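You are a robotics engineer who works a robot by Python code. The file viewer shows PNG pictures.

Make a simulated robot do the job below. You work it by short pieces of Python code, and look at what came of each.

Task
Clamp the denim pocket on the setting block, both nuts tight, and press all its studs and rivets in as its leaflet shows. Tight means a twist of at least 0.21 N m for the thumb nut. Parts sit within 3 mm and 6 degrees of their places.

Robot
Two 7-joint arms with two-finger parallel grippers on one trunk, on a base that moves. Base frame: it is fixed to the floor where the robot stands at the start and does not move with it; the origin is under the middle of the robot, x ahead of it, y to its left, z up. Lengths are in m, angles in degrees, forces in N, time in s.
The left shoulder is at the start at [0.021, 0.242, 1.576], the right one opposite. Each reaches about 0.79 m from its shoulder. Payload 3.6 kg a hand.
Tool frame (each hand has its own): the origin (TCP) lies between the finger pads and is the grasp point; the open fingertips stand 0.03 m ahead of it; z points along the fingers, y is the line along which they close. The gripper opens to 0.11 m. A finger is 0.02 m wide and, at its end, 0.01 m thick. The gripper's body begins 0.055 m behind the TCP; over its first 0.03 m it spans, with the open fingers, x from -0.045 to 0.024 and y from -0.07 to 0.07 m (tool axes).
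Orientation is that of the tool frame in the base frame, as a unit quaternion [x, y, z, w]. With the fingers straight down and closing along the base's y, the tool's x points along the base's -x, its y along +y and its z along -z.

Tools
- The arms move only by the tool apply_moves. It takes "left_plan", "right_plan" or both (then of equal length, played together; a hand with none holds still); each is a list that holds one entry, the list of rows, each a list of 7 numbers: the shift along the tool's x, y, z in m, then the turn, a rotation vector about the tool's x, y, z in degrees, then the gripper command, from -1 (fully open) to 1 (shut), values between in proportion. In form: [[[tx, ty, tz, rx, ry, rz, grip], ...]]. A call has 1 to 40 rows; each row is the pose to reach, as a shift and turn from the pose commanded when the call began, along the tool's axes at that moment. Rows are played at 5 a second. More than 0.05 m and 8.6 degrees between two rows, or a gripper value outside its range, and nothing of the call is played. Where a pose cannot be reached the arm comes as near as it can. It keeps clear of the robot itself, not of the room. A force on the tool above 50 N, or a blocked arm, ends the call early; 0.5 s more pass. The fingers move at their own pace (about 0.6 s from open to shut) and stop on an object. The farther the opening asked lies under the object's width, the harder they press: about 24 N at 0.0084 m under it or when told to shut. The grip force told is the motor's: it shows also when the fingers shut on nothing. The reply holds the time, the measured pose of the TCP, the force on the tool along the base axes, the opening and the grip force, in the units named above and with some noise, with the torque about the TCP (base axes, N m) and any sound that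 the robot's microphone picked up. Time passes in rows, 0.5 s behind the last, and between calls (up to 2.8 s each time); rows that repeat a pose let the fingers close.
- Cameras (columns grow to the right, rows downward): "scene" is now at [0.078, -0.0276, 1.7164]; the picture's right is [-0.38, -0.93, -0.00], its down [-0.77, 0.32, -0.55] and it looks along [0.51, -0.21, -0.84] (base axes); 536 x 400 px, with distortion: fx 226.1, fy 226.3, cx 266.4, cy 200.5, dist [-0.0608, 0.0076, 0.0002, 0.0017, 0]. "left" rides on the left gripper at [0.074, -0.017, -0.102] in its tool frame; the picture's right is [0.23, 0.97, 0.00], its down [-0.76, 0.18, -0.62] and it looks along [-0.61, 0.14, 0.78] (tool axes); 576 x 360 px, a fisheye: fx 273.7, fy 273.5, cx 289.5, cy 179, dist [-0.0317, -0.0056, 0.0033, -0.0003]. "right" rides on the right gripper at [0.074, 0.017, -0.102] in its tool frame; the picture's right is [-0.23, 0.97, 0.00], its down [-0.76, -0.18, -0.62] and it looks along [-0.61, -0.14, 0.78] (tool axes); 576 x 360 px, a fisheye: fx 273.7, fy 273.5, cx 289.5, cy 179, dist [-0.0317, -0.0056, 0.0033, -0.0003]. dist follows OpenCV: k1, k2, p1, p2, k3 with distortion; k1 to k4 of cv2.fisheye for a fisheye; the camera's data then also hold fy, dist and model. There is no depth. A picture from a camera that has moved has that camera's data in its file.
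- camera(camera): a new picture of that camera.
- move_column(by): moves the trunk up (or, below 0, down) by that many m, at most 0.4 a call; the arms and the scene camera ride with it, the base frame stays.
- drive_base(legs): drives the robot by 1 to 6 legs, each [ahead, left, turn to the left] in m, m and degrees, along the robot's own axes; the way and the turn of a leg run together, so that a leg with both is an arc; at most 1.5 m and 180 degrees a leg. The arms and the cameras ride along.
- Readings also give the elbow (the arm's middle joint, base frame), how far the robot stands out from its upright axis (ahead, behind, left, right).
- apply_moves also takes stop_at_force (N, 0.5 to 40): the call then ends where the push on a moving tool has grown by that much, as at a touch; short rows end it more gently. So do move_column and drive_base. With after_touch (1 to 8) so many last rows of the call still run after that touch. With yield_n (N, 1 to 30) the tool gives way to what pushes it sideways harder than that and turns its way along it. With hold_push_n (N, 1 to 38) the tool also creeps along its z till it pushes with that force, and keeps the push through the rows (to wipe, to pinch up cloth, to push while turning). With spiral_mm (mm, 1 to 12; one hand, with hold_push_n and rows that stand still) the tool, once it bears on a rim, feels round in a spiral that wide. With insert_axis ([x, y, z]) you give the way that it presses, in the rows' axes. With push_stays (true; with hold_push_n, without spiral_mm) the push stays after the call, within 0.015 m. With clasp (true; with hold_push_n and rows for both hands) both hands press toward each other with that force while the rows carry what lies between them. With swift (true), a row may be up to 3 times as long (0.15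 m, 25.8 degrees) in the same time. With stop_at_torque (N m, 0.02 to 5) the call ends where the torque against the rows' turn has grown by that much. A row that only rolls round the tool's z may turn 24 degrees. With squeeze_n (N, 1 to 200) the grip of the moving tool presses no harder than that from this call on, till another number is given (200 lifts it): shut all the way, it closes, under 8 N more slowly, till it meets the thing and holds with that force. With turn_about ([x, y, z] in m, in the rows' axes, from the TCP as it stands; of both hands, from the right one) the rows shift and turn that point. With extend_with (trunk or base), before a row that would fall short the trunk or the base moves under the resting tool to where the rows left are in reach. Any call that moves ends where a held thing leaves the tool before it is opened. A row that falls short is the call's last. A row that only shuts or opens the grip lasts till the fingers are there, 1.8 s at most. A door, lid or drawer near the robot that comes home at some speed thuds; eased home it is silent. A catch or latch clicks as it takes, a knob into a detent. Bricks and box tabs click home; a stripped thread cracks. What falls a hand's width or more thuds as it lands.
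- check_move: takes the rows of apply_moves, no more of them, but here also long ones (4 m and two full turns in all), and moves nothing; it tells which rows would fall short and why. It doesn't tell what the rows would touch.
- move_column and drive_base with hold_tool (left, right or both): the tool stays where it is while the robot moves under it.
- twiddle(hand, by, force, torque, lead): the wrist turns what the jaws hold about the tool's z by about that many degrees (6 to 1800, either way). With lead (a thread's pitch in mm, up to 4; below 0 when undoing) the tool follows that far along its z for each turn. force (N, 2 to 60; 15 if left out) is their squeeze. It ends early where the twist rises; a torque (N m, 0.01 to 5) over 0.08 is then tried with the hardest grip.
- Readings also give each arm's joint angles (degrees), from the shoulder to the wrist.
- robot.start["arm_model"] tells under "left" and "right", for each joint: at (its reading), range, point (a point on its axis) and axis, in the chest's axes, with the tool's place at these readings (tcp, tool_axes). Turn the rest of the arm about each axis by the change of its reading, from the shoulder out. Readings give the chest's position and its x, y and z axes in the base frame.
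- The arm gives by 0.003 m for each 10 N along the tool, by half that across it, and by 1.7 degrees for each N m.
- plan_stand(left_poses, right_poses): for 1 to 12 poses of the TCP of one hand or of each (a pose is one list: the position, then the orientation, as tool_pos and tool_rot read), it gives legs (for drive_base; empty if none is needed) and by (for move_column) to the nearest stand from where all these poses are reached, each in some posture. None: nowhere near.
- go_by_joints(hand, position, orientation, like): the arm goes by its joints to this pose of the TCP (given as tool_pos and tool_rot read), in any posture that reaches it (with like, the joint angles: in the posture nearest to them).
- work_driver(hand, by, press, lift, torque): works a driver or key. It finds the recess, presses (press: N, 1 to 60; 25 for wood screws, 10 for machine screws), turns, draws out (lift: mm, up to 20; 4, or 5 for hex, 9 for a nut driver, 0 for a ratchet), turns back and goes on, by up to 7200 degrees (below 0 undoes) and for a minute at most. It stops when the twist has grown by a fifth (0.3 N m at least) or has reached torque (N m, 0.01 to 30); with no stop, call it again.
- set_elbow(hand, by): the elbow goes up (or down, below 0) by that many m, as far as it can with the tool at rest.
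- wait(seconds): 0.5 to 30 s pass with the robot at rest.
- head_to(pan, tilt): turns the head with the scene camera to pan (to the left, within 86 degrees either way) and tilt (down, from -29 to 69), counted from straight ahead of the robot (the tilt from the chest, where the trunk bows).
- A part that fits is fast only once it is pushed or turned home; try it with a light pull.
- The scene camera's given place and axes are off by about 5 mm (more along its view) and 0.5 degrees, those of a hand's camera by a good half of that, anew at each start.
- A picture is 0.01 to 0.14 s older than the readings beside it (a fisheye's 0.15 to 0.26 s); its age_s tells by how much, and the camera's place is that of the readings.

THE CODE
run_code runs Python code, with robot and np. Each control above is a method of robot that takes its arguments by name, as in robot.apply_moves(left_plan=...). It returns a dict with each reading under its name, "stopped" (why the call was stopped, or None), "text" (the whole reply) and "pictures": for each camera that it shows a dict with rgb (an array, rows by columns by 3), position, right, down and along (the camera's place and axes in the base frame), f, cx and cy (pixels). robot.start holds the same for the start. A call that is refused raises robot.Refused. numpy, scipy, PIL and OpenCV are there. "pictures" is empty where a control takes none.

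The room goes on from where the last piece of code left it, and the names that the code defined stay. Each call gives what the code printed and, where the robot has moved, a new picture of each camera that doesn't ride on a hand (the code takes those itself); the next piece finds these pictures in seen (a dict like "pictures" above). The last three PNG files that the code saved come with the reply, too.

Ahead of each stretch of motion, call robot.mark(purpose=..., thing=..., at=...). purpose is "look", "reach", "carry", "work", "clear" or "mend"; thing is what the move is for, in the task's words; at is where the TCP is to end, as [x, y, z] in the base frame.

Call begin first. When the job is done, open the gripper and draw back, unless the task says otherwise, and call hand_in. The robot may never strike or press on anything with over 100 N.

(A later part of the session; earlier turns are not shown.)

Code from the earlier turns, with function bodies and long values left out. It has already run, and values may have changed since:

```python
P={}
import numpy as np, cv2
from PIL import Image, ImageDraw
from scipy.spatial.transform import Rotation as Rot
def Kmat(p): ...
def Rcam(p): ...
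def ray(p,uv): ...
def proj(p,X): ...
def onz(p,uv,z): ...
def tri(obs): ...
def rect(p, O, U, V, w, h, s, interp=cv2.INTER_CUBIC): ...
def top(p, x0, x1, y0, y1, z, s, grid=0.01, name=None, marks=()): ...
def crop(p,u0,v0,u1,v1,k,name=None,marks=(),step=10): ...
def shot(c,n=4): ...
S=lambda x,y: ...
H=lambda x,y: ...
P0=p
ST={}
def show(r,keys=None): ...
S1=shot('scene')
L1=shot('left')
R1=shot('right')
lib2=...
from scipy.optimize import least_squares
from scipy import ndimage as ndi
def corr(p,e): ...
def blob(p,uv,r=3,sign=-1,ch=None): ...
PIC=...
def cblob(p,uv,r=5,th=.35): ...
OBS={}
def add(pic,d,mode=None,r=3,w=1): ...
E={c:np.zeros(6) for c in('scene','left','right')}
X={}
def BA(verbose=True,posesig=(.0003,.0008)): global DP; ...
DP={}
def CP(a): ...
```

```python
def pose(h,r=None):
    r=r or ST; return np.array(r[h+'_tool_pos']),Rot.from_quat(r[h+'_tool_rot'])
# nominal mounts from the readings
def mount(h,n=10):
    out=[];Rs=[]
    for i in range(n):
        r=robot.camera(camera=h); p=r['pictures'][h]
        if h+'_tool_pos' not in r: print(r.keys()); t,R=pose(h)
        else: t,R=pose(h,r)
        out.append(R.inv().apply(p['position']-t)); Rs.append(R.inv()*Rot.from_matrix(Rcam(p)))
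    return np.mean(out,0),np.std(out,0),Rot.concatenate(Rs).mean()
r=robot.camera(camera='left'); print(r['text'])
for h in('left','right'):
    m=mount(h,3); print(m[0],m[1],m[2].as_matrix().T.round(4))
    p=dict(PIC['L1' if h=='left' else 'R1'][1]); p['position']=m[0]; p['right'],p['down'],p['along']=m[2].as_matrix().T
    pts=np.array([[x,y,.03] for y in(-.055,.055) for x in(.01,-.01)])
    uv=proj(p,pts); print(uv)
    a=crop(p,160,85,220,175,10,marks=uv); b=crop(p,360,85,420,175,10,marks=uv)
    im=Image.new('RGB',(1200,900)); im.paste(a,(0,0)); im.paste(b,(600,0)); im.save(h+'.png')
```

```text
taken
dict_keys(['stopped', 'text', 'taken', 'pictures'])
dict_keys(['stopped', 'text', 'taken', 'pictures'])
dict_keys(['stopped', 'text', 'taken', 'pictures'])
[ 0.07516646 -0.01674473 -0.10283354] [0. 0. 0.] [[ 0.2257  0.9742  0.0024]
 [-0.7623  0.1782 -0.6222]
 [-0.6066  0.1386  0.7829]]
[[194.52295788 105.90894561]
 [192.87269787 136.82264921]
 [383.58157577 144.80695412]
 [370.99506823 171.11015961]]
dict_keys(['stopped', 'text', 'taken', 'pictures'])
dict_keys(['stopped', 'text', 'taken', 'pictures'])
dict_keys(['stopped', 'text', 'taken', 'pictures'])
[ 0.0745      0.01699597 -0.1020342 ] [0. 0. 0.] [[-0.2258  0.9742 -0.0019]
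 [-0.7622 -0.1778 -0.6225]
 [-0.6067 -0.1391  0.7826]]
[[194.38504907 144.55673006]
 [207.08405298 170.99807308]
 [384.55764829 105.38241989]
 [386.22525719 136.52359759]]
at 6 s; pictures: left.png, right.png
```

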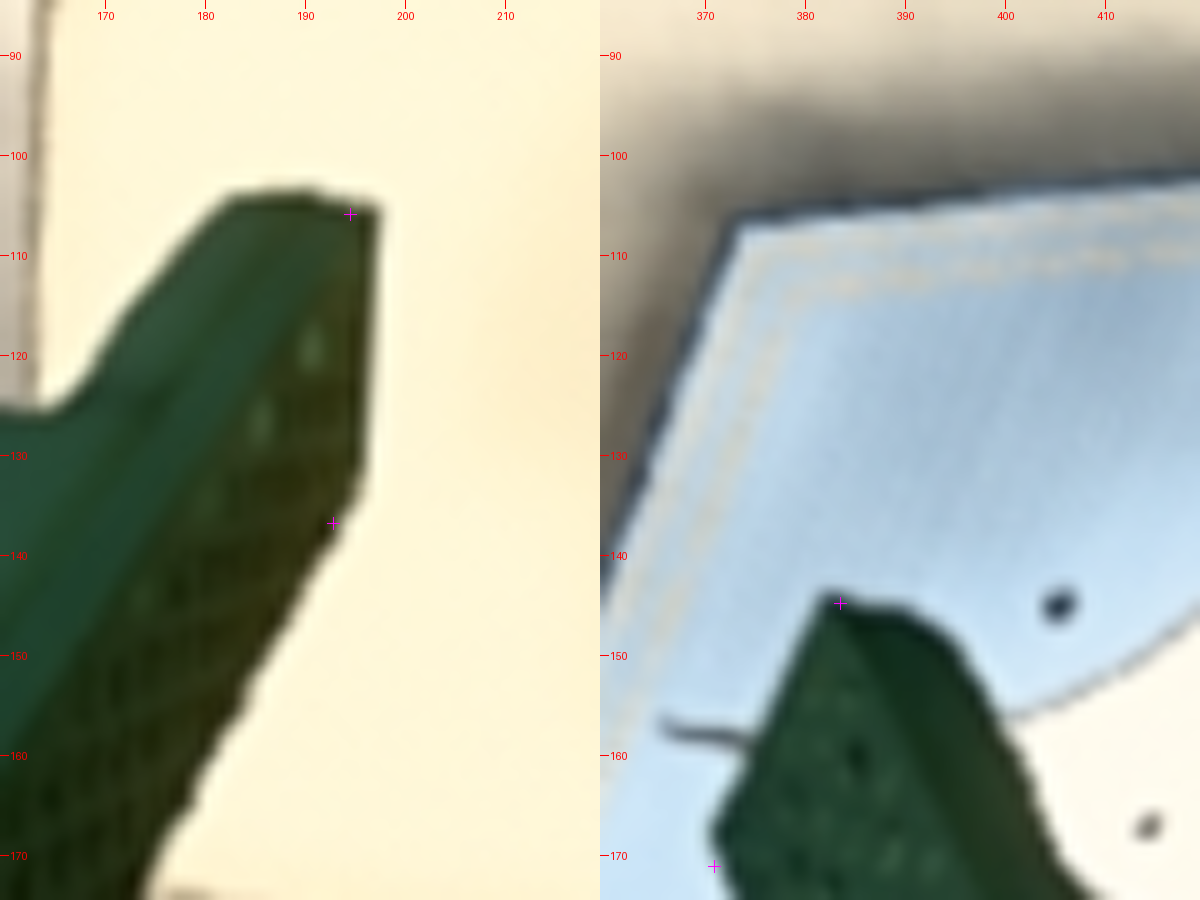

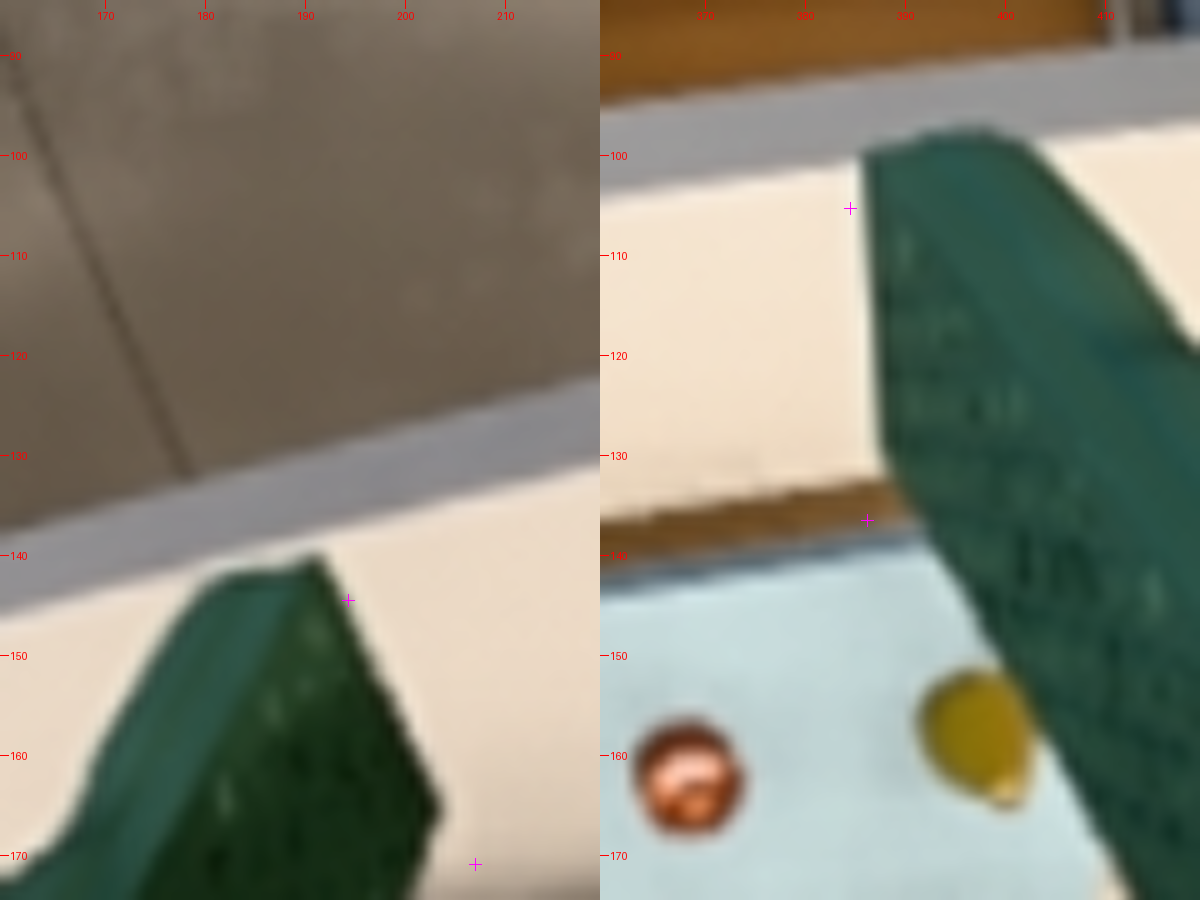

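```python
a13=np.radians(13.05)
def nomM(h):
    s=-1 if h=='left' else 1
    al=np.radians(38.55)
    rad=np.array([np.cos(a13),s*np.sin(a13),0])
    along=-rad*np.sin(al)+np.array([0,0,np.cos(al)]); right=np.array([-s*np.sin(a13),np.cos(a13),0]); down=np.cross(along,right)
    return rad*0.0762+np.array([0,0,-.1022]),np.array([right,down,along]).T
MT={h:nomM(h) for h in('left','right')}; print(MT)
def toolcam(h,p=None):
    q=dict(p or PIC['L1' if h=='left' else 'R1'][1]); q['position']=MT[h][0]; q['right'],q['down'],q['along']=MT[h][1].T
    return q
def toolpose(h,p):
    R=Rcam(p)@MT[h][1].T; return p['position']-R@MT[h][0],Rot.from_matrix(R)
fp=np.array([[x,y,.03] for y in(-.055,.055) for x in(.0094,-.0094)])
KN={'left':(fp,np.array([(197.5,105.2),(195.7,133.7),(382,143.5),(370.4,167.8)])),'right':(fp,np.array([(191.4,139.7),(203.7,165.3),(385.6,99.7),(387.6,129.8)]))}
PRI=[]
def BA(verbose=True,posesig=(.0002,.0006)):
    names=[k for k,o in OBS.items() if len(o)>=2]; cams=['scene','left','right']; pics=list(PIC)
    X0=np.array([X[k] if k in X else tri([(CP(a),uv) for a,(uv,w) in OBS[k].items()])[0] for k in names])
    sig={'scene':np.r_[.004,.004,.006,[.008]*3],'left':np.r_[.0025,.0025,.004,[.005]*3],'right':np.r_[.0025,.0025,.004,[.005]*3]}
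    per={a:[(i,)+OBS[k][a] for i,k in enumerate(names) if a in OBS[k]] for a in pics}
    per={a:(np.array([t[0] for t in v]),np.array([t[1] for t in v]),np.array([t[2] for t in v])) for a,v in per.items() if v}
    pics=list(per); ps=np.r_[[posesig[0]]*3,[posesig[1]]*3]; n0=18+6*len(pics)
    TC={h:toolcam(h) for h in KN}
    def f(x):
        e={c:x[6*i:6*i+6] for i,c in enumerate(cams)}; Xs=x[n0:].reshape(-1,3); out=[e[c]/sig[c] for c in cams]
        for h in KN: out.append(((proj(corr(TC[h],e[h]),KN[h][0])-KN[h][1])/.5).ravel())
        for j,a in enumerate(pics):
            c,p=PIC[a]; d=x[18+6*j:24+6*j]; I,UV,W=per[a]
            out.append(d/ps); out.append(((proj(corr(p,e[c]+d),Xs[I])-UV)*W[:,None]/.25).ravel())
        D=dict(zip(names,Xs))
        for g in PRI: out.append(np.atleast_1d(g(D)))
        return np.concatenate(out)
    x0=np.r_[np.concatenate([E[c] for c in cams]),np.zeros(6*len(pics)),X0.ravel()]
    s=least_squares(f,x0,loss='soft_l1',f_scale=2,x_scale=.001,max_nfev=40)
    C=np.linalg.inv(s.jac.T@s.jac); sd=np.sqrt(np.diag(C))
    for i,c in enumerate(cams): E[c]=s.x[6*i:6*i+6]; print(c,(E[c][:3]*1e3).round(1),np.degrees(E[c][3:]).round(2),'sd',(sd[6*i:6*i+3]*1e3).round(1),np.degrees(sd[6*i+3:6*i+6]).round(2))
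    global DP; DP={a:s.x[18+6*j:24+6*j] for j,a in enumerate(pics)}
    for i,k in enumerate(names):
        X[k]=s.x[n0+3*i:n0+3*i+3]
        res=max(np.abs(proj(CP(a),X[k])-uv).max() for a,(uv,w) in OBS[k].items())
        if verbose is True or (verbose and any(k.startswith(v) for v in verbose)): print(k,(X[k]*1e3).round(1),(sd[n0+3*i:n0+3*i+3]*1e3).round(1),len(OBS[k]),round(res,1))
    print('cost',s.cost,len(s.fun),[ (proj(corr(TC[h],E[h]),KN[h][0])-KN[h][1]).round(1).tolist() for h in KN])
BA()
```

```text
{'left': (array([ 0.07423201, -0.01720606, -0.1022    ]), array([[ 0.22580127, -0.76186653, -0.60710228],
       [ 0.97417339,  0.17659118,  0.14071875],
       [ 0.        , -0.62319735,  0.78206461]])), 'right': (array([ 0.07423201,  0.01720606, -0.1022    ]), array([[-0.22580127, -0.76186653, -0.60710228],
       [ 0.97417339, -0.17659118, -0.14071875],
       [ 0.        , -0.62319735,  0.78206461]]))}
scene [2.4 1.2 3.4] [-0.32  0.68  0.39] sd [2.6 2.7 2.7] [0.17 0.15 0.14]
left [ 0.8  1.2 -4.7] [-0.06 -0.29 -0.18] sd [0.3 0.4 0.4] [0.15 0.1  0.07]
right [0.8 2.2 4.4] [-0.06 -0.06  0.04] sd [0.3 0.3 0.4] [0.09 0.08 0.08]
t00 [ 502.5 -579.   799.9] [1.  1.2 1.8] 5 0.3
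t01 [ 502.  -614.4  799.8] [0.7 0.5 1. ] 6 0.2
t20 [ 579.  -581.2  799. ] [1.4 1.4 2.1] 5 0.2
t21 [ 577.7 -616.4  800.1] [1.4 1.6 2.1] 5 0.2
t22 [ 577.6 -653.   799.2] [1.4 1.7 2.1] 5 0.2
t30 [ 617.1 -582.2  798.9] [1.9 1.9 2.7] 4 0.2
t31 [ 615.5 -617.3  800.2] [1.9 2.1 2.7] 4 0.1
t40 [ 655.3 -583.2  797.8] [2.2 1.9 2.7] 4 0.1
t41 [ 654.3 -618.9  799.1] [2.2 2.1 2.7] 4 0.1
t42 [ 653.  -654.1  799.7] [2.1 2.3 2.7] 4 0.1
t02 [ 500.  -650.1  801.6] [1.9 0.5 2.6] 2 0.0
nutL [ 758.  -487.9  790.4] [3.5 2.6 4.1] 3 0.3
nutR [ 756.6 -539.4  791.7] [3.5 2.8 4.1] 3 0.2
hc [ 571.3 -182.   811.7] [1.4 1.4 2. ] 2 0.2
iN [ 542.9 -183.3  813.2] [1.  0.9 1.3] 2 0.1
iL [ 570.  -154.9  813.1] [0.8 0.7 0.9] 3 0.3
dNR [ 543.3 -211.7  813.7] [0.8 0.7 1.1] 4 0.5
dNL [ 542.3 -155.5  812.8] [0.8 0.6 0.8] 4 0.3
rR [ 628.4 -236.4  812.8] [1.4 1.1 1.7] 2 0.0
oN [ 515.4 -184.1  812.3] [1.2 1.8 2.5] 2 0.3
pTip [ 474.6 -183.9  809.7] [0.8 0.7 1.1] 3 0.8
pNR [ 509.8 -269.4  812.8] [0.7 0.6 0.9] 4 0.6
pNL [504.3 -99.7 812.3] [0.9 0.8 1.2] 2 0.2
pFR [ 648.6 -265.3  812.8] [1.4 1.1 1.5] 3 0.4
iF [ 597.7 -182.9  813.6] [1.5 1.9 1.5] 2 0.2
dFL [ 600.5 -155.1  809.2] [2.6 1.  3.7] 3 0.3
rL [ 628.2 -125.9  808. ] [3.  0.9 3.9] 2 0.1
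pFL [649.3 -96.8 803.3] [3.5 1.  4.5] 2 0.1
bNLb [ 510.9 -290.2  780.8] [0.8 0.7 1.1] 5 0.3
bNRb [ 507.4 -531.7  777.7] [1.2 1.4 2.6] 3 0.4
bNL [ 511.5 -289.5  811.9] [0.8 0.7 1.3] 3 1.1
bNR [ 507.1 -530.5  813.2] [1.3 1.7 3. ] 2 0.5
bFL [ 669.4 -293.1  812.6] [4.4 1.6 4.7] 2 0.3
fNL [ 510.6 -324.5  812.7] [0.8 0.6 1.2] 3 0.6
fNR [ 503.9 -492.5  820.4] [1.2 1.3 2.9] 2 0.3
pinNLb [ 548.3 -313.5  813.6] [0.8 0.6 1.1] 5 0.9
pinNLt [ 547.8 -313.6  824.8] [0.9 0.7 1.3] 3 0.7
pinFLb [ 632.7 -314.6  813.5] [1.5 0.9 1.6] 2 0.8
pinFLt [ 629.7 -315.7  826. ] [1.4 0.9 1.5] 2 0.0
pinNRb [ 545.1 -509.4  812.5] [1.9 1.7 3.5] 2 0.3
pinNRt [ 547.2 -511.8  818.6] [1.5 1.4 2.6] 3 0.2
scLb [ 589.6 -314.8  812.8] [1.  0.7 1.2] 3 0.7
scLt [ 589.1 -314.6  836.5] [1.  0.7 1.2] 3 0.8
scRb [ 584.5 -507.   814.5] [5.4 7.3 7.7] 2 0.0
scRt [ 589.1 -514.6  829. ] [3.  2.9 4.2] 3 0.3
cost 38.542705649462164 354 [[[0.0, 0.1], [0.1, 0.0], [-0.2, 0.0], [-0.1, 0.0]], [[-0.1, 0.1], [-0.1, 0.2], [0.2, -0.4], [-0.1, -0.1]]]
at 6 s; pictures: none, as the robot has not moved
```

```python
def Rdown(yaw=0,pitch=0):
    # fingers down, camera toward the robot at yaw 0; pitch>0 tips the fingers away from the camera side
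    return Rot.from_euler('z',yaw,degrees=True)*Rot.from_euler('y',-pitch,degrees=True)*Rot.from_quat([0,1,0,0])
def Rlevel(psi,up=1):
    z=np.array([np.cos(np.radians(psi)),np.sin(np.radians(psi)),0]); y=np.array([0,0,up*1.]); return Rot.from_matrix(np.array([np.cross(y,z),y,z]).T)
def PQ(p,R): return [float(v) for v in p]+[float(v) for v in R.as_quat()]
print('table edge',[onz(CP('R1'),uv,.78).round(4) for uv in[(200,138.5),(300,115),(420,96),(520,89.5)]])
print('recess back', [onz(CP('L1'),uv,.810).round(4) for uv in[(177,173.3),(230,185),(289,195.3)]],[onz(CP('L1'),uv,.813).round(4) for uv in[(177,177),(230,188.7),(289,199)]])
print('recess left',[onz(CP('L1'),uv,.810).round(4) for uv in[(323.7,94),(309.5,140),(290.5,192)]],'right',[onz(CP('L1'),uv,.810).round(4) for uv in[(165.3,64),(164.3,90),(163,122)]])
print('riser',[onz(CP('R1'),uv,.78).round(4) for uv in[(557,129.5),(542.5,179)]])
tc=corr(toolcam('left'),E['left'])
for uv in[(182.5,104),(190.5,103),(167,124),(153.5,125),(130,160),(118,178)]:
    d=ray(tc,uv); t=(0.0094-tc['position'][0])/d[0]; print(uv,((tc['position']+t*d)*1e3).round(1))
for up in(1,-1):
  for psi in(0,-20,-30):
    print(up,psi,robot.plan_stand(left_poses=[PQ([.47,-.184,.811],Rlevel(psi,up)),PQ([.43,-.184,.811],Rlevel(psi,up)),PQ([.475,-.41,.811],Rlevel(psi,up)),PQ([.44,-.41,.811],Rlevel(psi,up)),PQ([.475,-.41,.85],Rlevel(psi,up))])['text'].replace('\n',' '))
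```

```text
table edge [array([ 0.437 , -0.8008,  0.78  ]), array([ 0.4368, -0.6806,  0.78  ]), array([ 0.4375, -0.5415,  0.78  ]), array([ 0.4405, -0.373 ,  0.78  ])]
recess back [array([ 0.6528, -0.4801,  0.81  ]), array([ 0.6557, -0.4071,  0.81  ]), array([ 0.6552, -0.3288,  0.81  ])] [array([ 0.6565, -0.4792,  0.813 ]), array([ 0.6593, -0.4062,  0.813 ]), array([ 0.659, -0.328,  0.813])]
recess left [array([ 0.5109, -0.325 ,  0.81  ]), array([ 0.5684, -0.3249,  0.81  ]), array([ 0.6492, -0.3282,  0.81  ])] right [array([ 0.5074, -0.496 ,  0.81  ]), array([ 0.538 , -0.4959,  0.81  ]), array([ 0.5791, -0.4974,  0.81  ])]
riser [array([ 0.519 , -0.2425,  0.78  ]), array([ 0.6313, -0.2373,  0.78  ])]
(182.5, 104) [  9.4 -63.8  28.9]
(190.5, 103) [  9.4 -59.8  31.7]
(167, 124) [  9.4 -63.4   4.6]
(153.5, 125) [  9.4 -69.7   1.7]
(130, 160) [  9.4 -67.8 -27.4]
(118, 178) [  9.4 -67.5 -39. ]
1 0 legs: [[0.0, 0.0, -15.0]] by: -0.2
1 -20 legs: [] by: -0.2
1 -30 legs: [] by: -0.2
-1 0 legs: [[0.0, 0.0, -15.0]] by: -0.2
-1 -20 legs: [] by: -0.2
-1 -30 legs: [] by: -0.2
at 6 s; pictures: scene
```

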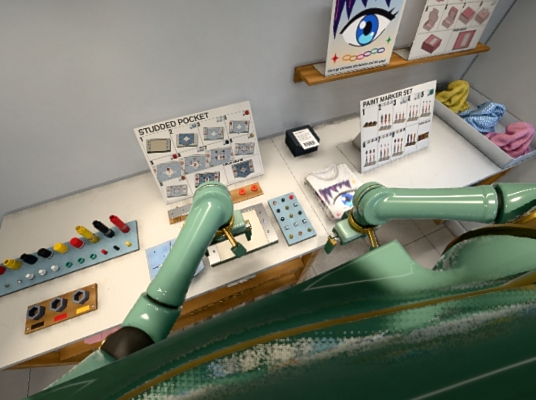

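```python
for nm,uvs in dict(barL=[(245,182.9),(253.1,180.1),(260.3,178.4)],barR=[(270,175.4),(277.2,172.9),(284.2,170.8)]).items():
    print(nm,[onz(CP('S0'),uv,.81).round(4) for uv in uvs])
print([tri([(CP('S0'),a),(CP('R1'),b)]) for a,b in zip([(245,182.9),(253.1,180.1),(260.3,178.4)],[(535.6,226.2),(524,230.6),(511.7,235.3)])])
def ps(**k): print(robot.plan_stand(**k)['text'].replace('\n',' '))
ps(right_poses=[PQ([.757,-.54,.82],Rdown(0)),PQ([.757,-.487,.82],Rdown(0)),PQ([.757,-.487,.87],Rdown(0))])
for y in (90,-90):
  ps(right_poses=[PQ([.76,-.38,.83],Rdown(y)),PQ([.76,-.38,.87],Rdown(y)),PQ([.59,-.51,.86],Rdown(0))])
  ps(left_poses=[PQ([.76,-.24,.83],Rdown(y)),PQ([.76,-.24,.87],Rdown(y)),PQ([.59,-.31,.86],Rdown(0))])
ps(right_poses=[PQ([.50,-.65,.83],Rdown(0)),PQ([.655,-.655,.83],Rdown(0)),PQ([.635,-.35,.85],Rdown(0)),PQ([.52,-.41,.85],Rdown(0))])
```

```text
barL [array([ 0.7533, -0.2046,  0.81  ]), array([ 0.7543, -0.2485,  0.81  ]), array([ 0.7504, -0.2862,  0.81  ])]
barR [array([ 0.7494, -0.3395,  0.81  ]), array([ 0.7503, -0.3805,  0.81  ]), array([ 0.7493, -0.4201,  0.81  ])]
[(array([ 0.75990683, -0.20625981,  0.80073239]), [array([-0. ,  0.1]), array([-0. ,  0.1])]), (array([ 0.75886985, -0.24974061,  0.80143531]), [array([-0. ,  0.3]), array([-0.2,  0.7])]), (array([ 0.75802577, -0.28913535,  0.79984241]), [array([ 0., -0.]), array([ 0., -0.])])]
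legs: [] by: -0.4
legs: [[0.0, 0.0, 15.0]] by: -0.3
legs: [] by: -0.4
legs: [[0.0, 0.0, 15.0]] by: -0.3
legs: [] by: -0.4
legs: [[0.0, 0.0, 15.0]] by: -0.2
at 6 s; pictures: scene
```

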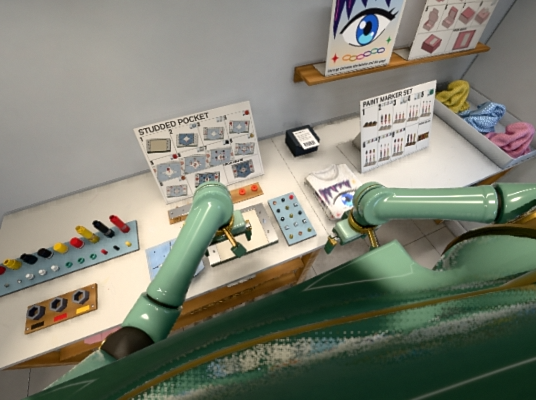

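```python
from scipy.spatial.transform import Slerp
GR={'left':-1.,'right':-1.}
def gcmd(gap): return float(np.clip(1-2*gap/.11,-1,1))
def now(h):
    return toolpose(h,robot.camera(camera=h)['pictures'][h])
def traj(start,wps,v=.035,w=7.,blend=.03,ease=True,n=None):
    # wps: (pos,R,grip); rounded corners, eased ends; returns list of (pos,R,grip)
    W=[start]+list(wps); c=[0]
    for a,b in zip(W,W[1:]): c.append(c[-1]+max(np.linalg.norm(np.array(b[0])-a[0])/v,np.degrees((a[1].inv()*b[1]).magnitude())/w,1e-3))
    c=np.array(c); T=c[-1]; m=600; s=np.linspace(0,T,m)
    Pp=np.array([np.interp(s,c,[x[0][i] for x in W]) for i in range(3)]).T
    Q=Slerp(c,Rot.concatenate([x[1] for x in W]))(s).as_quat()
    for i in range(1,m):
        if Q[i]@Q[i-1]<0: Q[i]*=-1
    G=np.interp(s,c,[x[2] for x in W])
    k=int(min(blend/v/T*m/2,m/3))
    if k>0 and len(W)>2:
        def sm(A):
            B=np.r_[2*A[0]-A[k:0:-1],A,2*A[-1]-A[-2:-k-2:-1]]
            return ndi.uniform_filter1d(B,2*k+1,axis=0)[k:-k]
        Pp=sm(Pp); Q=sm(Q)
    n=n or max(1,int(np.ceil(T+(1.5 if ease and T>1 else 0))))
    u=np.arange(1,n+1)/n
    if ease and n>2:
        a=min(1.5/n,.5); vm=1/(1-a); u=np.where(u<a,vm*u*u/(2*a),np.where(u>1-a,1-vm*(1-u)**2/(2*a),vm*(u-a/2)))
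    out=[]
    for x in u:
        f=lambda A:np.array([np.interp(x*T,s,A[:,i]) for i in range(A.shape[1])])
        out.append((f(Pp),Rot.from_quat(f(Q)),float(np.interp(x*T,s,G))))
    return out
def rows(start,tr):
    p0,R0=start[:2]
    return [[float(x) for x in np.r_[R0.inv().apply(np.array(p)-p0),(R0.inv()*R).as_rotvec(degrees=True),np.clip(g,-1,1)]] for p,R,g in tr]
def plan(h,wps,start=None,**k):
    st=start or now(h); st=(st[0],st[1],GR[h]); W=[]; g=GR[h]; R=st[1]
    for x in wps:
        R=x[1] if len(x)>1 and x[1] is not None else R; g=x[2] if len(x)>2 and x[2] is not None else g; W.append((np.array(x[0],float),R,g))
    return rows(st,traj(st,W,**k))
def brief(r,hs=('left','right')):
    ST.update({k:v for k,v in r.items() if k!='pictures'})
    print('t',r.get('clock'),'stopped:',r['stopped'])
    for h in hs:
        p,R=now(h); print(' ',h,(p*1e3).round(1),'rot',(R*Rdown().inv()).as_euler('xyz',degrees=True).round(2),'F',r[h+'_contact_force'],'T',r[h+'_ft_torque'],'gap',r[h+'_finger_gap'],r[h+'_finger_force'],'J',r[h+'_joint angles'],'el',r[h+'_elbow'])
    known=('clock','left_','right_','trunk','robot x','stands','chest','head')
    for ln in r['text'].split('\n'):
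        if not ln.startswith(known): print('  >',ln)
def run(left=None,right=None,**k):
    a={}
    if left is not None and right is not None:
        n=max(len(left),len(right)); left=left+[left[-1]]*(n-len(left)); right=right+[right[-1]]*(n-len(right))
    if left is not None: a['left_plan']=[left]
    if right is not None: a['right_plan']=[right]
    r=robot.apply_moves(**a,**k)
    if left is not None: GR['left']=left[-1][6]
    if right is not None: GR['right']=right[-1][6]
    brief(r,[h for h in('left','right') if h+'_plan' in a]); return r
def chk(**k): print(robot.check_move(**{h+'_plan':[v] for h,v in k.items()})['text'])
robot.mark(purpose='reach',thing='denim pocket',at=[0.498,-0.364,0.97])
r=robot.move_column(by=-0.2,hold_tool='both'); show(r)
for up in(1,-1):
    Rg=Rlevel(-20,up); pre=np.array([.467,-.183,.811])-Rg.apply([0,0,.045])
    pl=plan('left',[([.41,-.19,.90],Rg,gcmd(.03)),(pre,Rg,gcmd(.02)),([.467,-.183,.811],),([.467,-.183,.85],),([.472,-.41,.85],),([.472,-.41,.811],)],v=.045,w=8)
    print(len(pl)); chk(left=pl)
```

```text
clock: 6.4
left_tool_pos: [0.4986, -0.3638, 0.9692]
left_tool_rot: [0.001, 1.0, 0.001, 0.0]
left_contact_force: [-0.1, -0.5, 0.3]
left_ft_torque: [0.01, 0.01, 0.0]
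left_finger_gap: 0.11
left_finger_force: 0.1
left_joint angles: [20.7, -7.1, -44.8, 87.4, 58.8, -134.2, 96.9]
left_elbow: [0.3014, -0.1563, 1.1065]
left hand out of reach, approached as far as the arm can: row 1
right_tool_pos: [0.3809, -0.6796, 0.95]
right_tool_rot: [0.0, 1.0, 0.0, 0.0]
right_contact_force: [-0.1, -0.1, 0.5]
right_ft_torque: [0.0, 0.0, -0.01]
right_finger_gap: 0.1101
right_finger_force: 0.0
right_joint angles: [3.8, 70.7, -48.2, 123.2, 68.2, -79.7, 74.1]
right_elbow: [0.2016, -0.868, 1.2681]
trunk travel left (down, up): [-0.505, 0.258]
robot x, y, heading: [0.1482, -0.3433, -0.2]
stands out: [0.401, 0.309, 0.301, 0.603]
chest position: [0.1594, -0.339, 1.3925]
chest axes: [[0.9997, -0.0024, -0.0263], [0.0024, 1.0, 0.0003], [0.0263, -0.0003, 0.9997]]
head pan, tilt: [-22.2, 56.7]
28
left hand would fall short: row 26, 27, 28 (row 26: the arm would meet the robot's body; short by 0.025 m and 0.0 degrees; the last pose is in reach with the trunk moved by -0.1 m; with extend_with the robot looks for a place from which the rows are in reach)
26
left hand would fall short: row 23, 24, 25, 26 (row 23: the arm would meet the robot's body; short by 0.009 m and 0.0 degrees; the last pose is in reach with the trunk moved by -0.1 m; with extend_with the robot looks for a place from which the rows are in reach)
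at 6 s; pictures: scene
```

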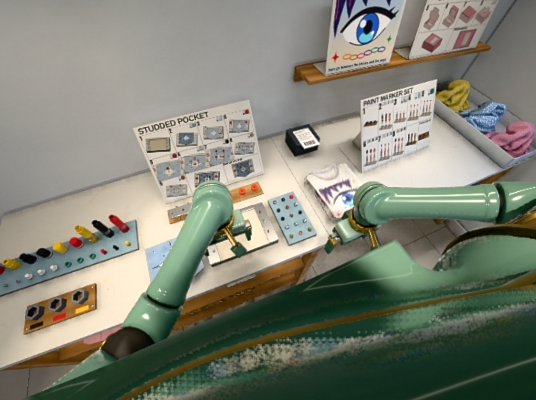

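```python
Rg=Rlevel(-20,1); G0=np.array([.467,-.181,.811]); pre=G0-Rg.apply([0,0,.045])
pl=plan('left',[(pre+[0,0,.22],Rg,gcmd(.02))],v=.04,w=7.5)
pr=plan('right',[([.49,-.65,1.15],Rdown(0),gcmd(.055))],n=len(pl))
print(len(pl),pre); 
c=robot.check_move(left_plan=[pl],right_plan=[pr]); print(c['text'])
if 'short' not in c['text']:
    robot.mark(purpose='reach',thing='denim pocket',at=list(pre+[0,0,.02]))
    run(left=pl,right=pr)
    r=robot.move_column(by=-0.2); show(r)
```

```text
20 [ 0.42471383 -0.16560909  0.811     ]
left hand would fall short: row 10, 11, 12, 13, 14, 15, 16, 17, 18, 19, 20 (row 10: the arm would meet the robot's body; short by 0.013 m and 8.0 degrees; another posture of the arm reaches the last pose; with extend_with the robot looks for a place from which the rows are in reach)
at 6 s; pictures: scene
```

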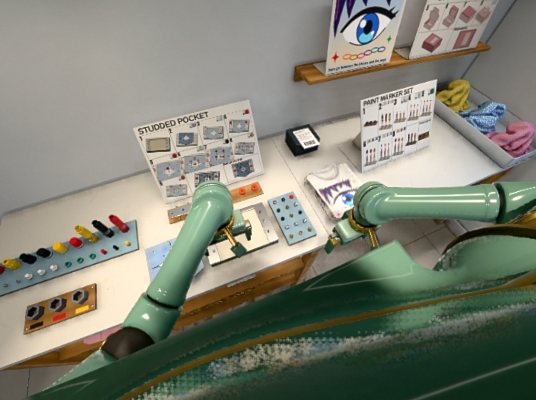

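```python
st=now('left')
def tst(h,wps,start=None,**k):
    pl=plan(h,wps,start=start,**k)
    if len(pl)>40: pl=plan(h,wps,start=start,n=40)
    t=robot.check_move(**{h+'_plan':[pl]})['text']; return len(pl),t[:230]
for z in(.90,.94,.98,1.03):
    print(z,'direct',tst('left',[(np.r_[pre[:2],z],Rg,0)],st,v=.04,w=7.5))
    for via,f in(([.48,-.2,z],.3),([.50,-.15,z],.5),([.47,-.1,z],.5)):
        Rv=Slerp([0,1],Rot.concatenate([st[1],Rg]))(f)
        print(z,via,tst('left',[(via,Rv,0),(np.r_[pre[:2],z],Rg,0)],st,v=.04,w=7.5,blend=.1))
```

```text
0.9 direct (20, 'every row is in reach')
0.9 [0.48, -0.2, 0.9] (20, 'every row is in reach')
0.9 [0.5, -0.15, 0.9] (20, 'every row is in reach')
0.9 [0.47, -0.1, 0.9] (20, 'every row is in reach')
0.94 direct (20, 'every row is in reach')
0.94 [0.48, -0.2, 0.94] (20, 'every row is in reach')
0.94 [0.5, -0.15, 0.94] (20, 'every row is in reach')
0.94 [0.47, -0.1, 0.94] (20, 'every row is in reach')
0.98 direct (20, 'every row is in reach')
0.98 [0.48, -0.2, 0.98] (20, 'every row is in reach')
0.98 [0.5, -0.15, 0.98] (20, 'every row is in reach')
0.98 [0.47, -0.1, 0.98] (20, 'every row is in reach')
1.03 direct (20, "left hand would fall short: row 10, 11, 12, 13, 14, 15, 16, 17, 18, 19, 20 (row 10: the arm would meet the robot's body; short by 0.013 m and 8.0 degrees; another posture of the arm reaches the last pose; with extend_with the robo")
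1.03 [0.48, -0.2, 1.03] (20, 'every row is in reach')
1.03 [0.5, -0.15, 1.03] (20, 'every row is in reach')
1.03 [0.47, -0.1, 1.03] (20, 'every row is in reach')
at 6 s; pictures: scene
```

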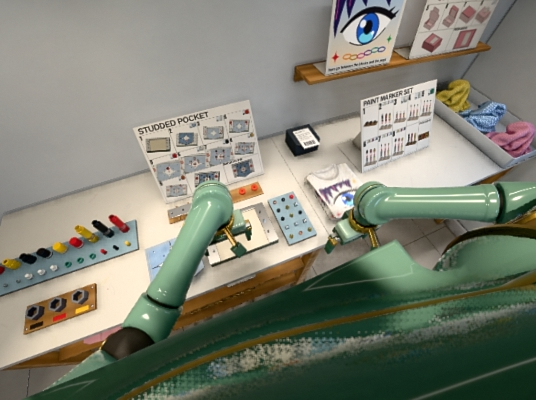

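```python
pl=plan('left',[(np.r_[pre[:2],.98],Rg,gcmd(.02))],v=.04,w=7.5)
pr=plan('right',[([.49,-.65,1.11],Rdown(0),gcmd(.06))],n=len(pl))
c=robot.check_move(left_plan=[pl],right_plan=[pr]); print(c['text'])
if 'short' not in c['text']:
    robot.mark(purpose='reach',thing='denim pocket',at=list(pre+[0,0,.009]))
    run(left=pl,right=pr)
    r=robot.move_column(by=-0.16); show(r)
```

```text
every row is in reach
t 11.2 stopped: None
  left [ 425.1 -166.6  979.6] rot [ 9.0250e+01 -4.0000e-02 -1.1011e+02] F [0.7, 0.2, 0.5] T [-0.02, -0.01, 0.01] gap 0.0196 0.1 J [40.9, 40.5, -131.8, 103.4, -39.4, -114.1, 77.4] el [0.3232, 0.0862, 1.1846]
  right [ 489.8 -651.3 1110.8] rot [ 0.01  0.1  -0.18] F [-0.3, -0.5, 0.6] T [0.03, 0.02, 0.02] gap 0.0599 0.2 J [38.0, 64.5, -46.4, 124.4, 109.3, -118.0, 90.1] el [0.2846, -0.8543, 1.2836]
  > left joints allow a turn about the tool's z of: [260.0, -110.0]
  > right joints allow a turn about the tool's z of: [80.0, -280.0]
clock: 13.7
left_tool_pos: [0.4243, -0.1642, 0.821]
left_tool_rot: [0.579, 0.405, 0.406, 0.579]
left_contact_force: [-0.1, 0.1, -0.1]
left_ft_torque: [0.01, 0.0, 0.0]
left_finger_gap: 0.0196
left_finger_force: 0.0
left_joint angles: [5.3, 49.6, -82.2, 105.5, -78.3, -79.1, 59.6]
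left_elbow: [0.2107, 0.1213, 1.0064]
right_tool_pos: [0.4895, -0.6491, 0.9499]
right_tool_rot: [0.001, 1.0, 0.0, 0.0]
right_contact_force: [1.2, -0.5, 0.0]
right_ft_torque: [0.0, 0.02, 0.0]
right_finger_gap: 0.0599
right_finger_force: 0.1
right_joint angles: [51.9, 72.3, -60.0, 131.2, 106.5, -107.5, 89.8]
right_elbow: [0.3048, -0.873, 1.1571]
trunk travel left (down, up): [-0.345, 0.418]
robot x, y, heading: [0.1482, -0.3433, -0.2]
stands out: [0.394, 0.309, 0.529, 0.602]
chest position: [0.1899, -0.3403, 1.231]
chest axes: [[0.9939, -0.0024, -0.1105], [0.0024, 1.0, 0.0], [0.1105, -0.0003, 0.9939]]
head pan, tilt: [-22.2, 56.7]
at 14 s; pictures: scene
```

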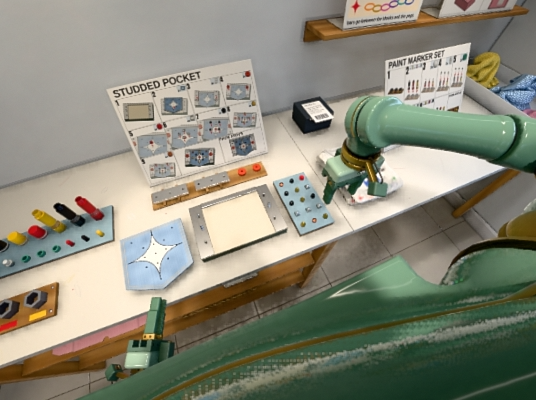

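```python
def snap(name,c,n=5):
    PIC[name]=(c,shot(c,n)); return PIC[name][1]
S2=snap('S2','scene',16); L2=snap('L2','left'); R2=snap('R2','right')
crop(S2,100,52,275,192,9,'a.png'); crop(L2,40,0,560,300,3,'b.png',step=20); crop(R2,160,0,576,260,4,'c.png',step=20)
```

```text
at 14 s; pictures: a.png, b.png, c.png
```

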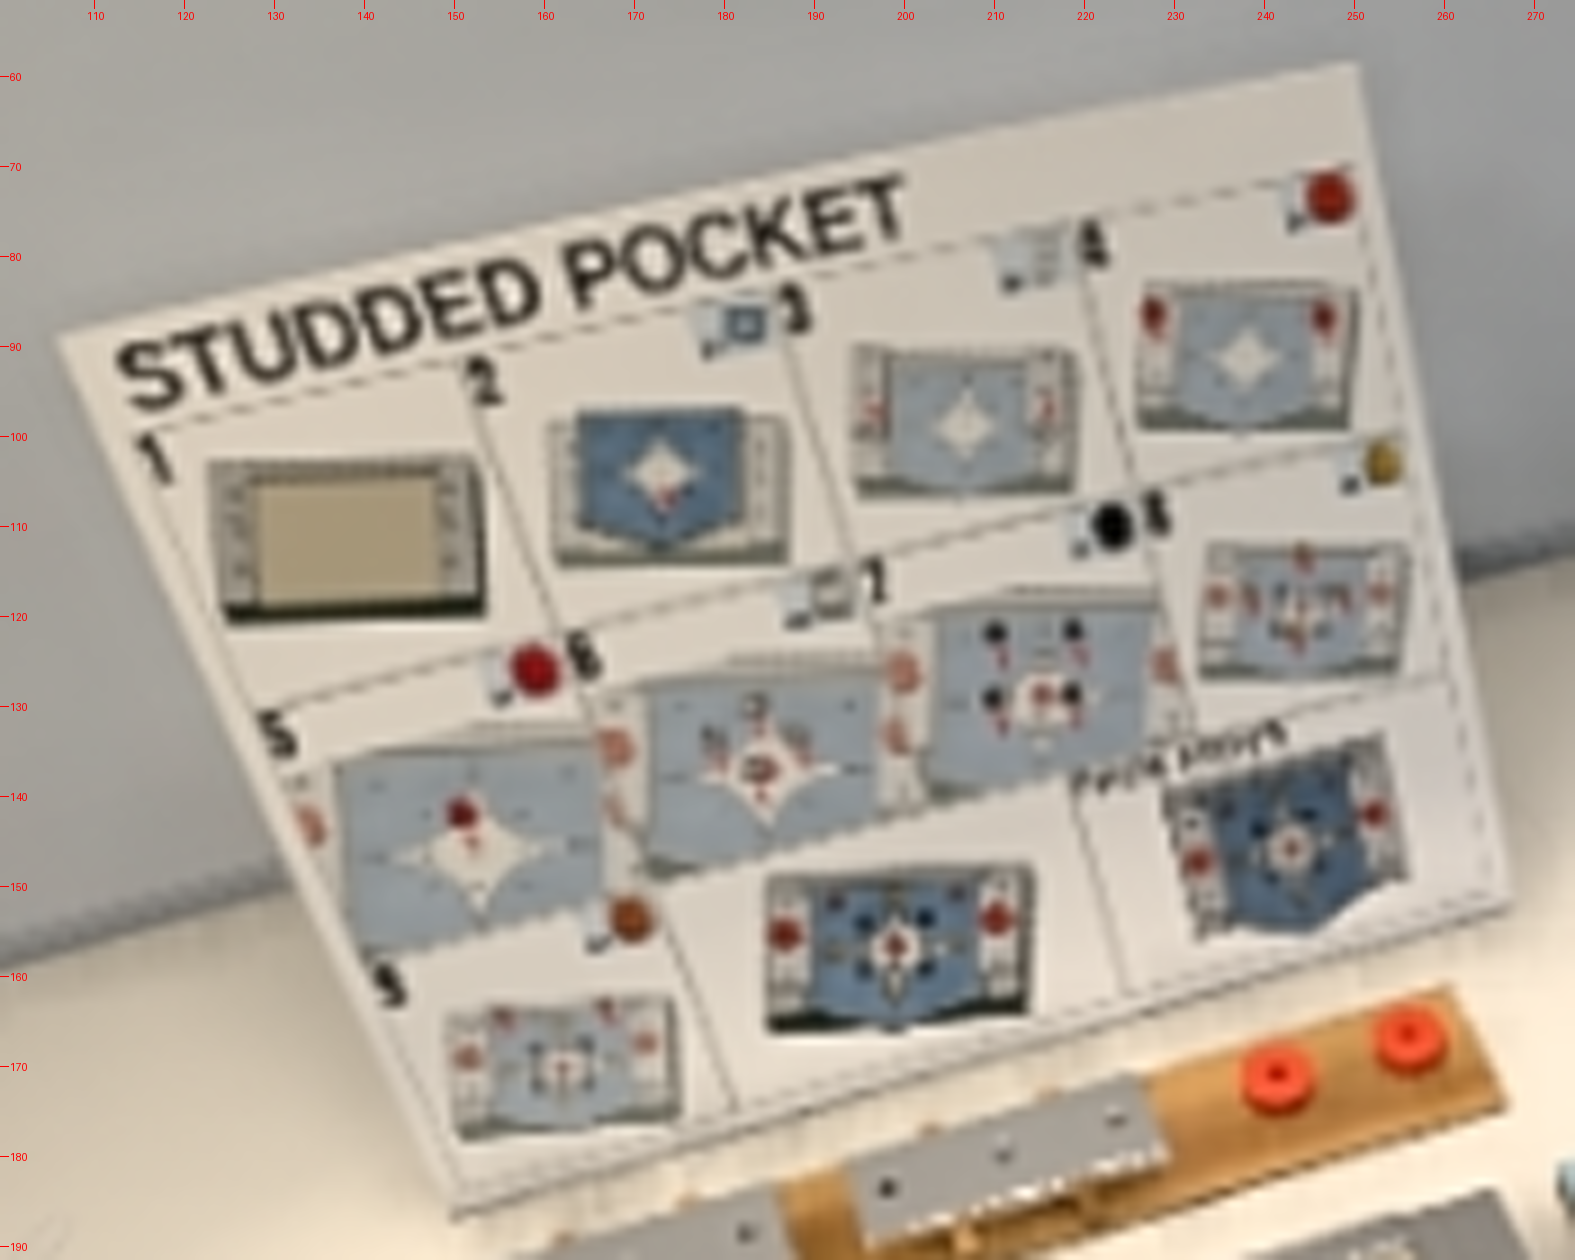

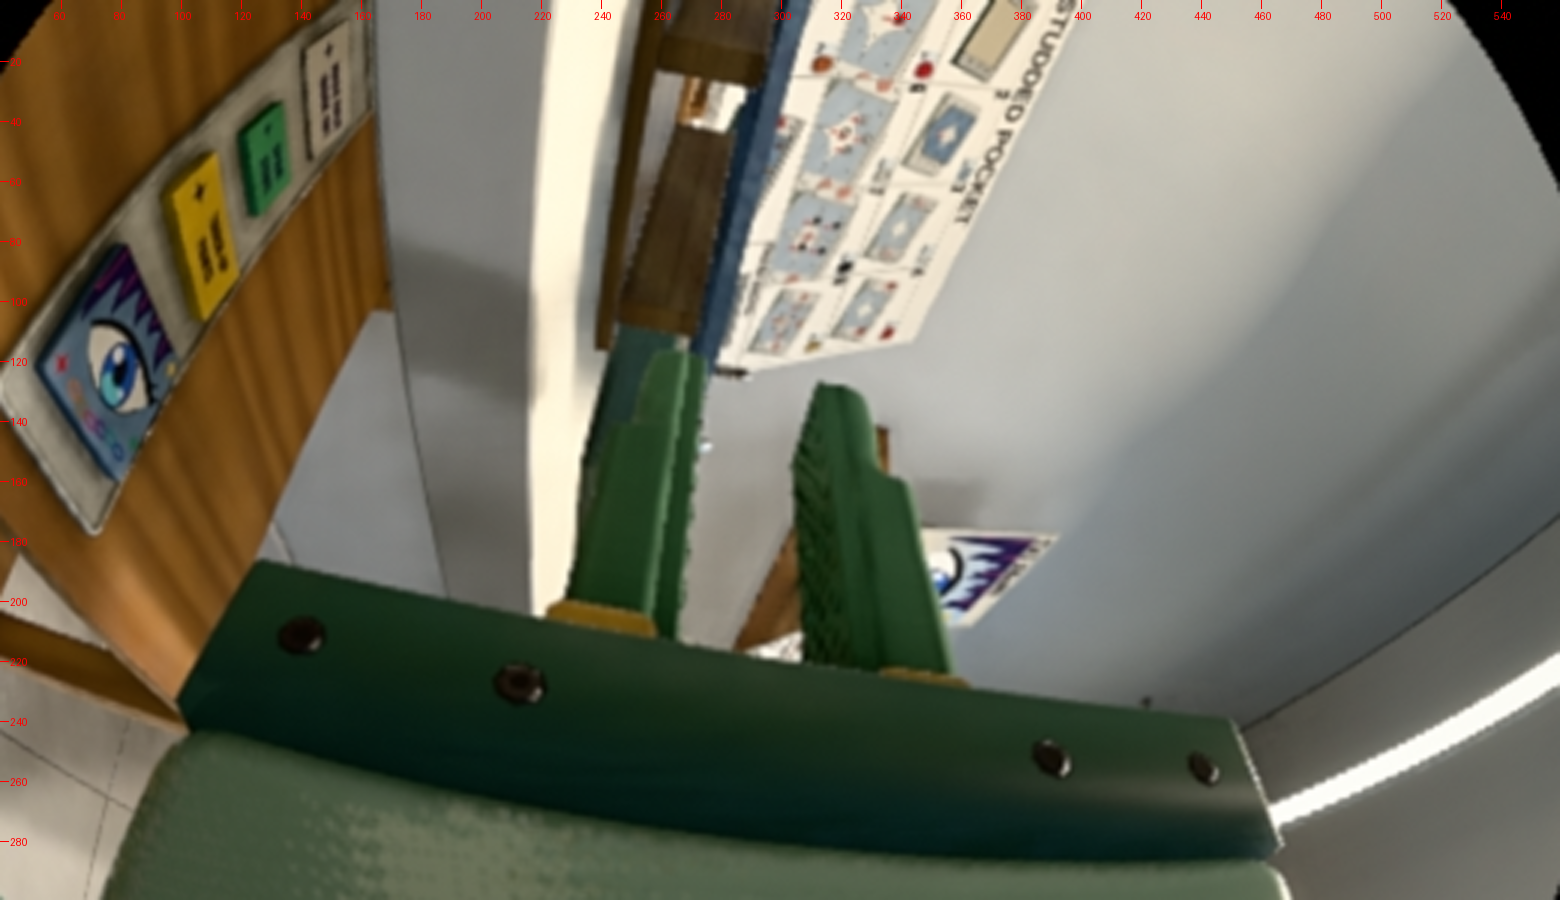

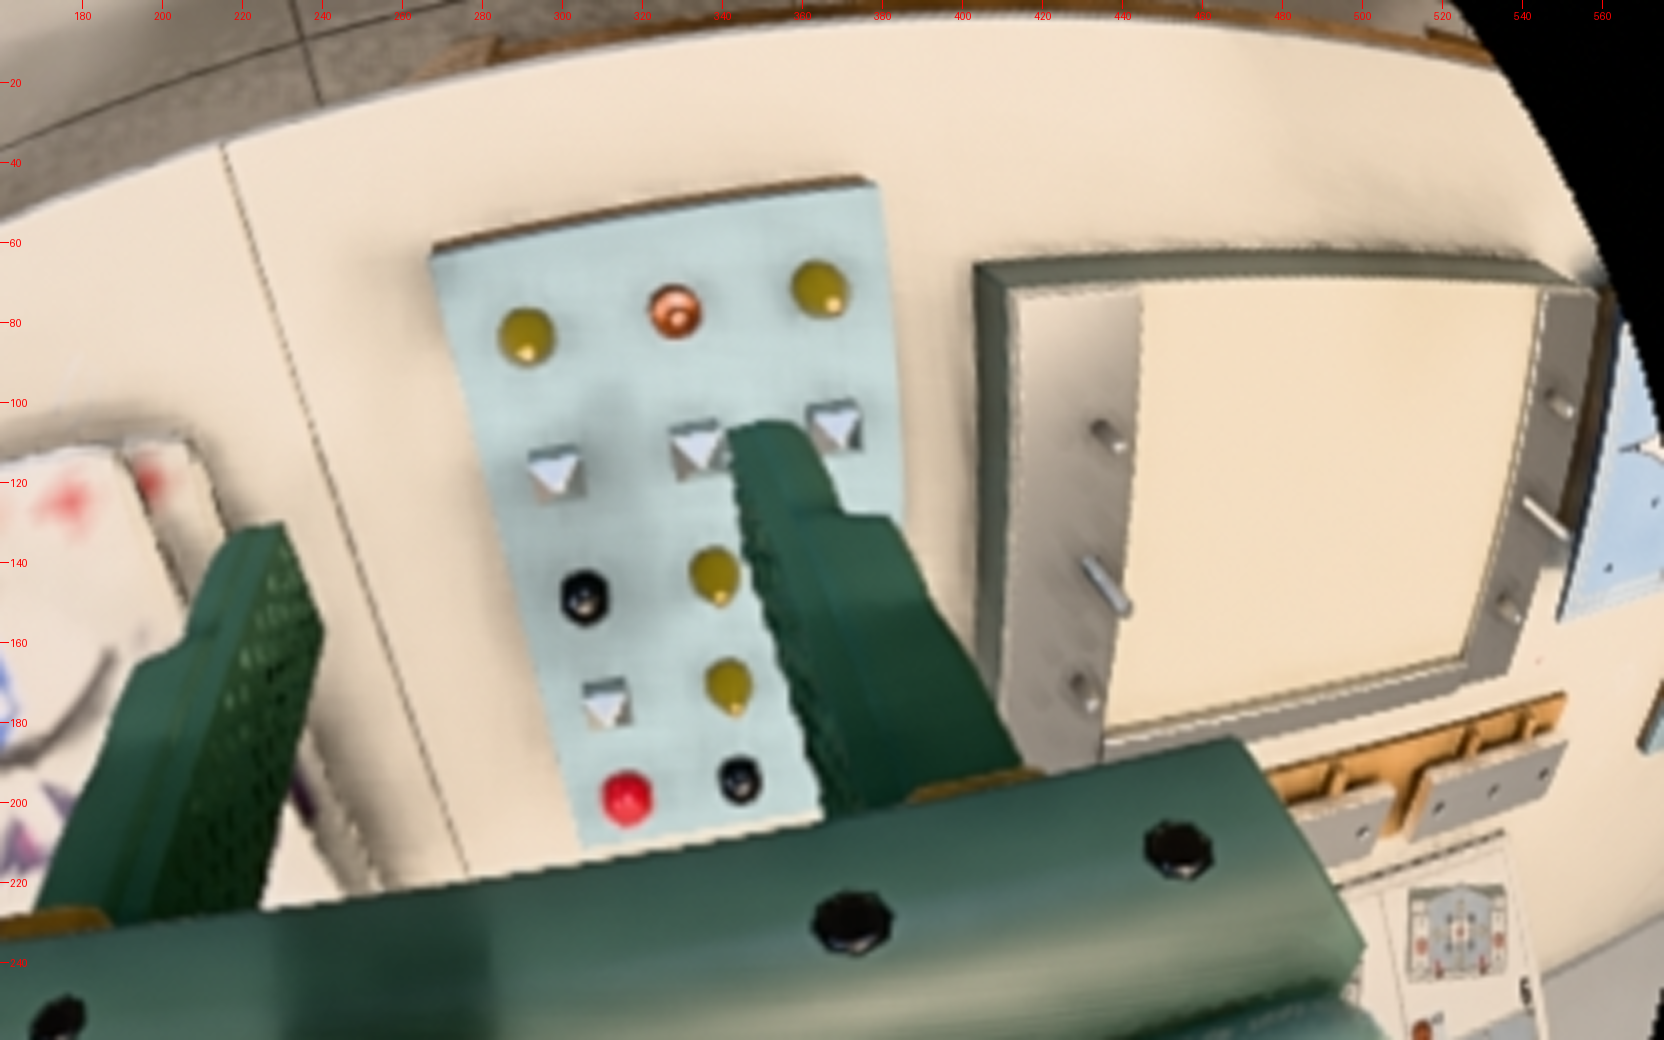

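```python
def marks(a,names=None): return [proj(CP(a),X[k]) for k in (names or X)]
crop(S2,112,160,295,300,9,'a.png',marks=marks('S2')); crop(R2,395,55,576,225,8,'b.png',marks=marks('R2')); crop(L2,205,0,345,160,9,'c.png',marks=marks('L2'))
```

```text
at 14 s; pictures: a.png, b.png, c.png
```

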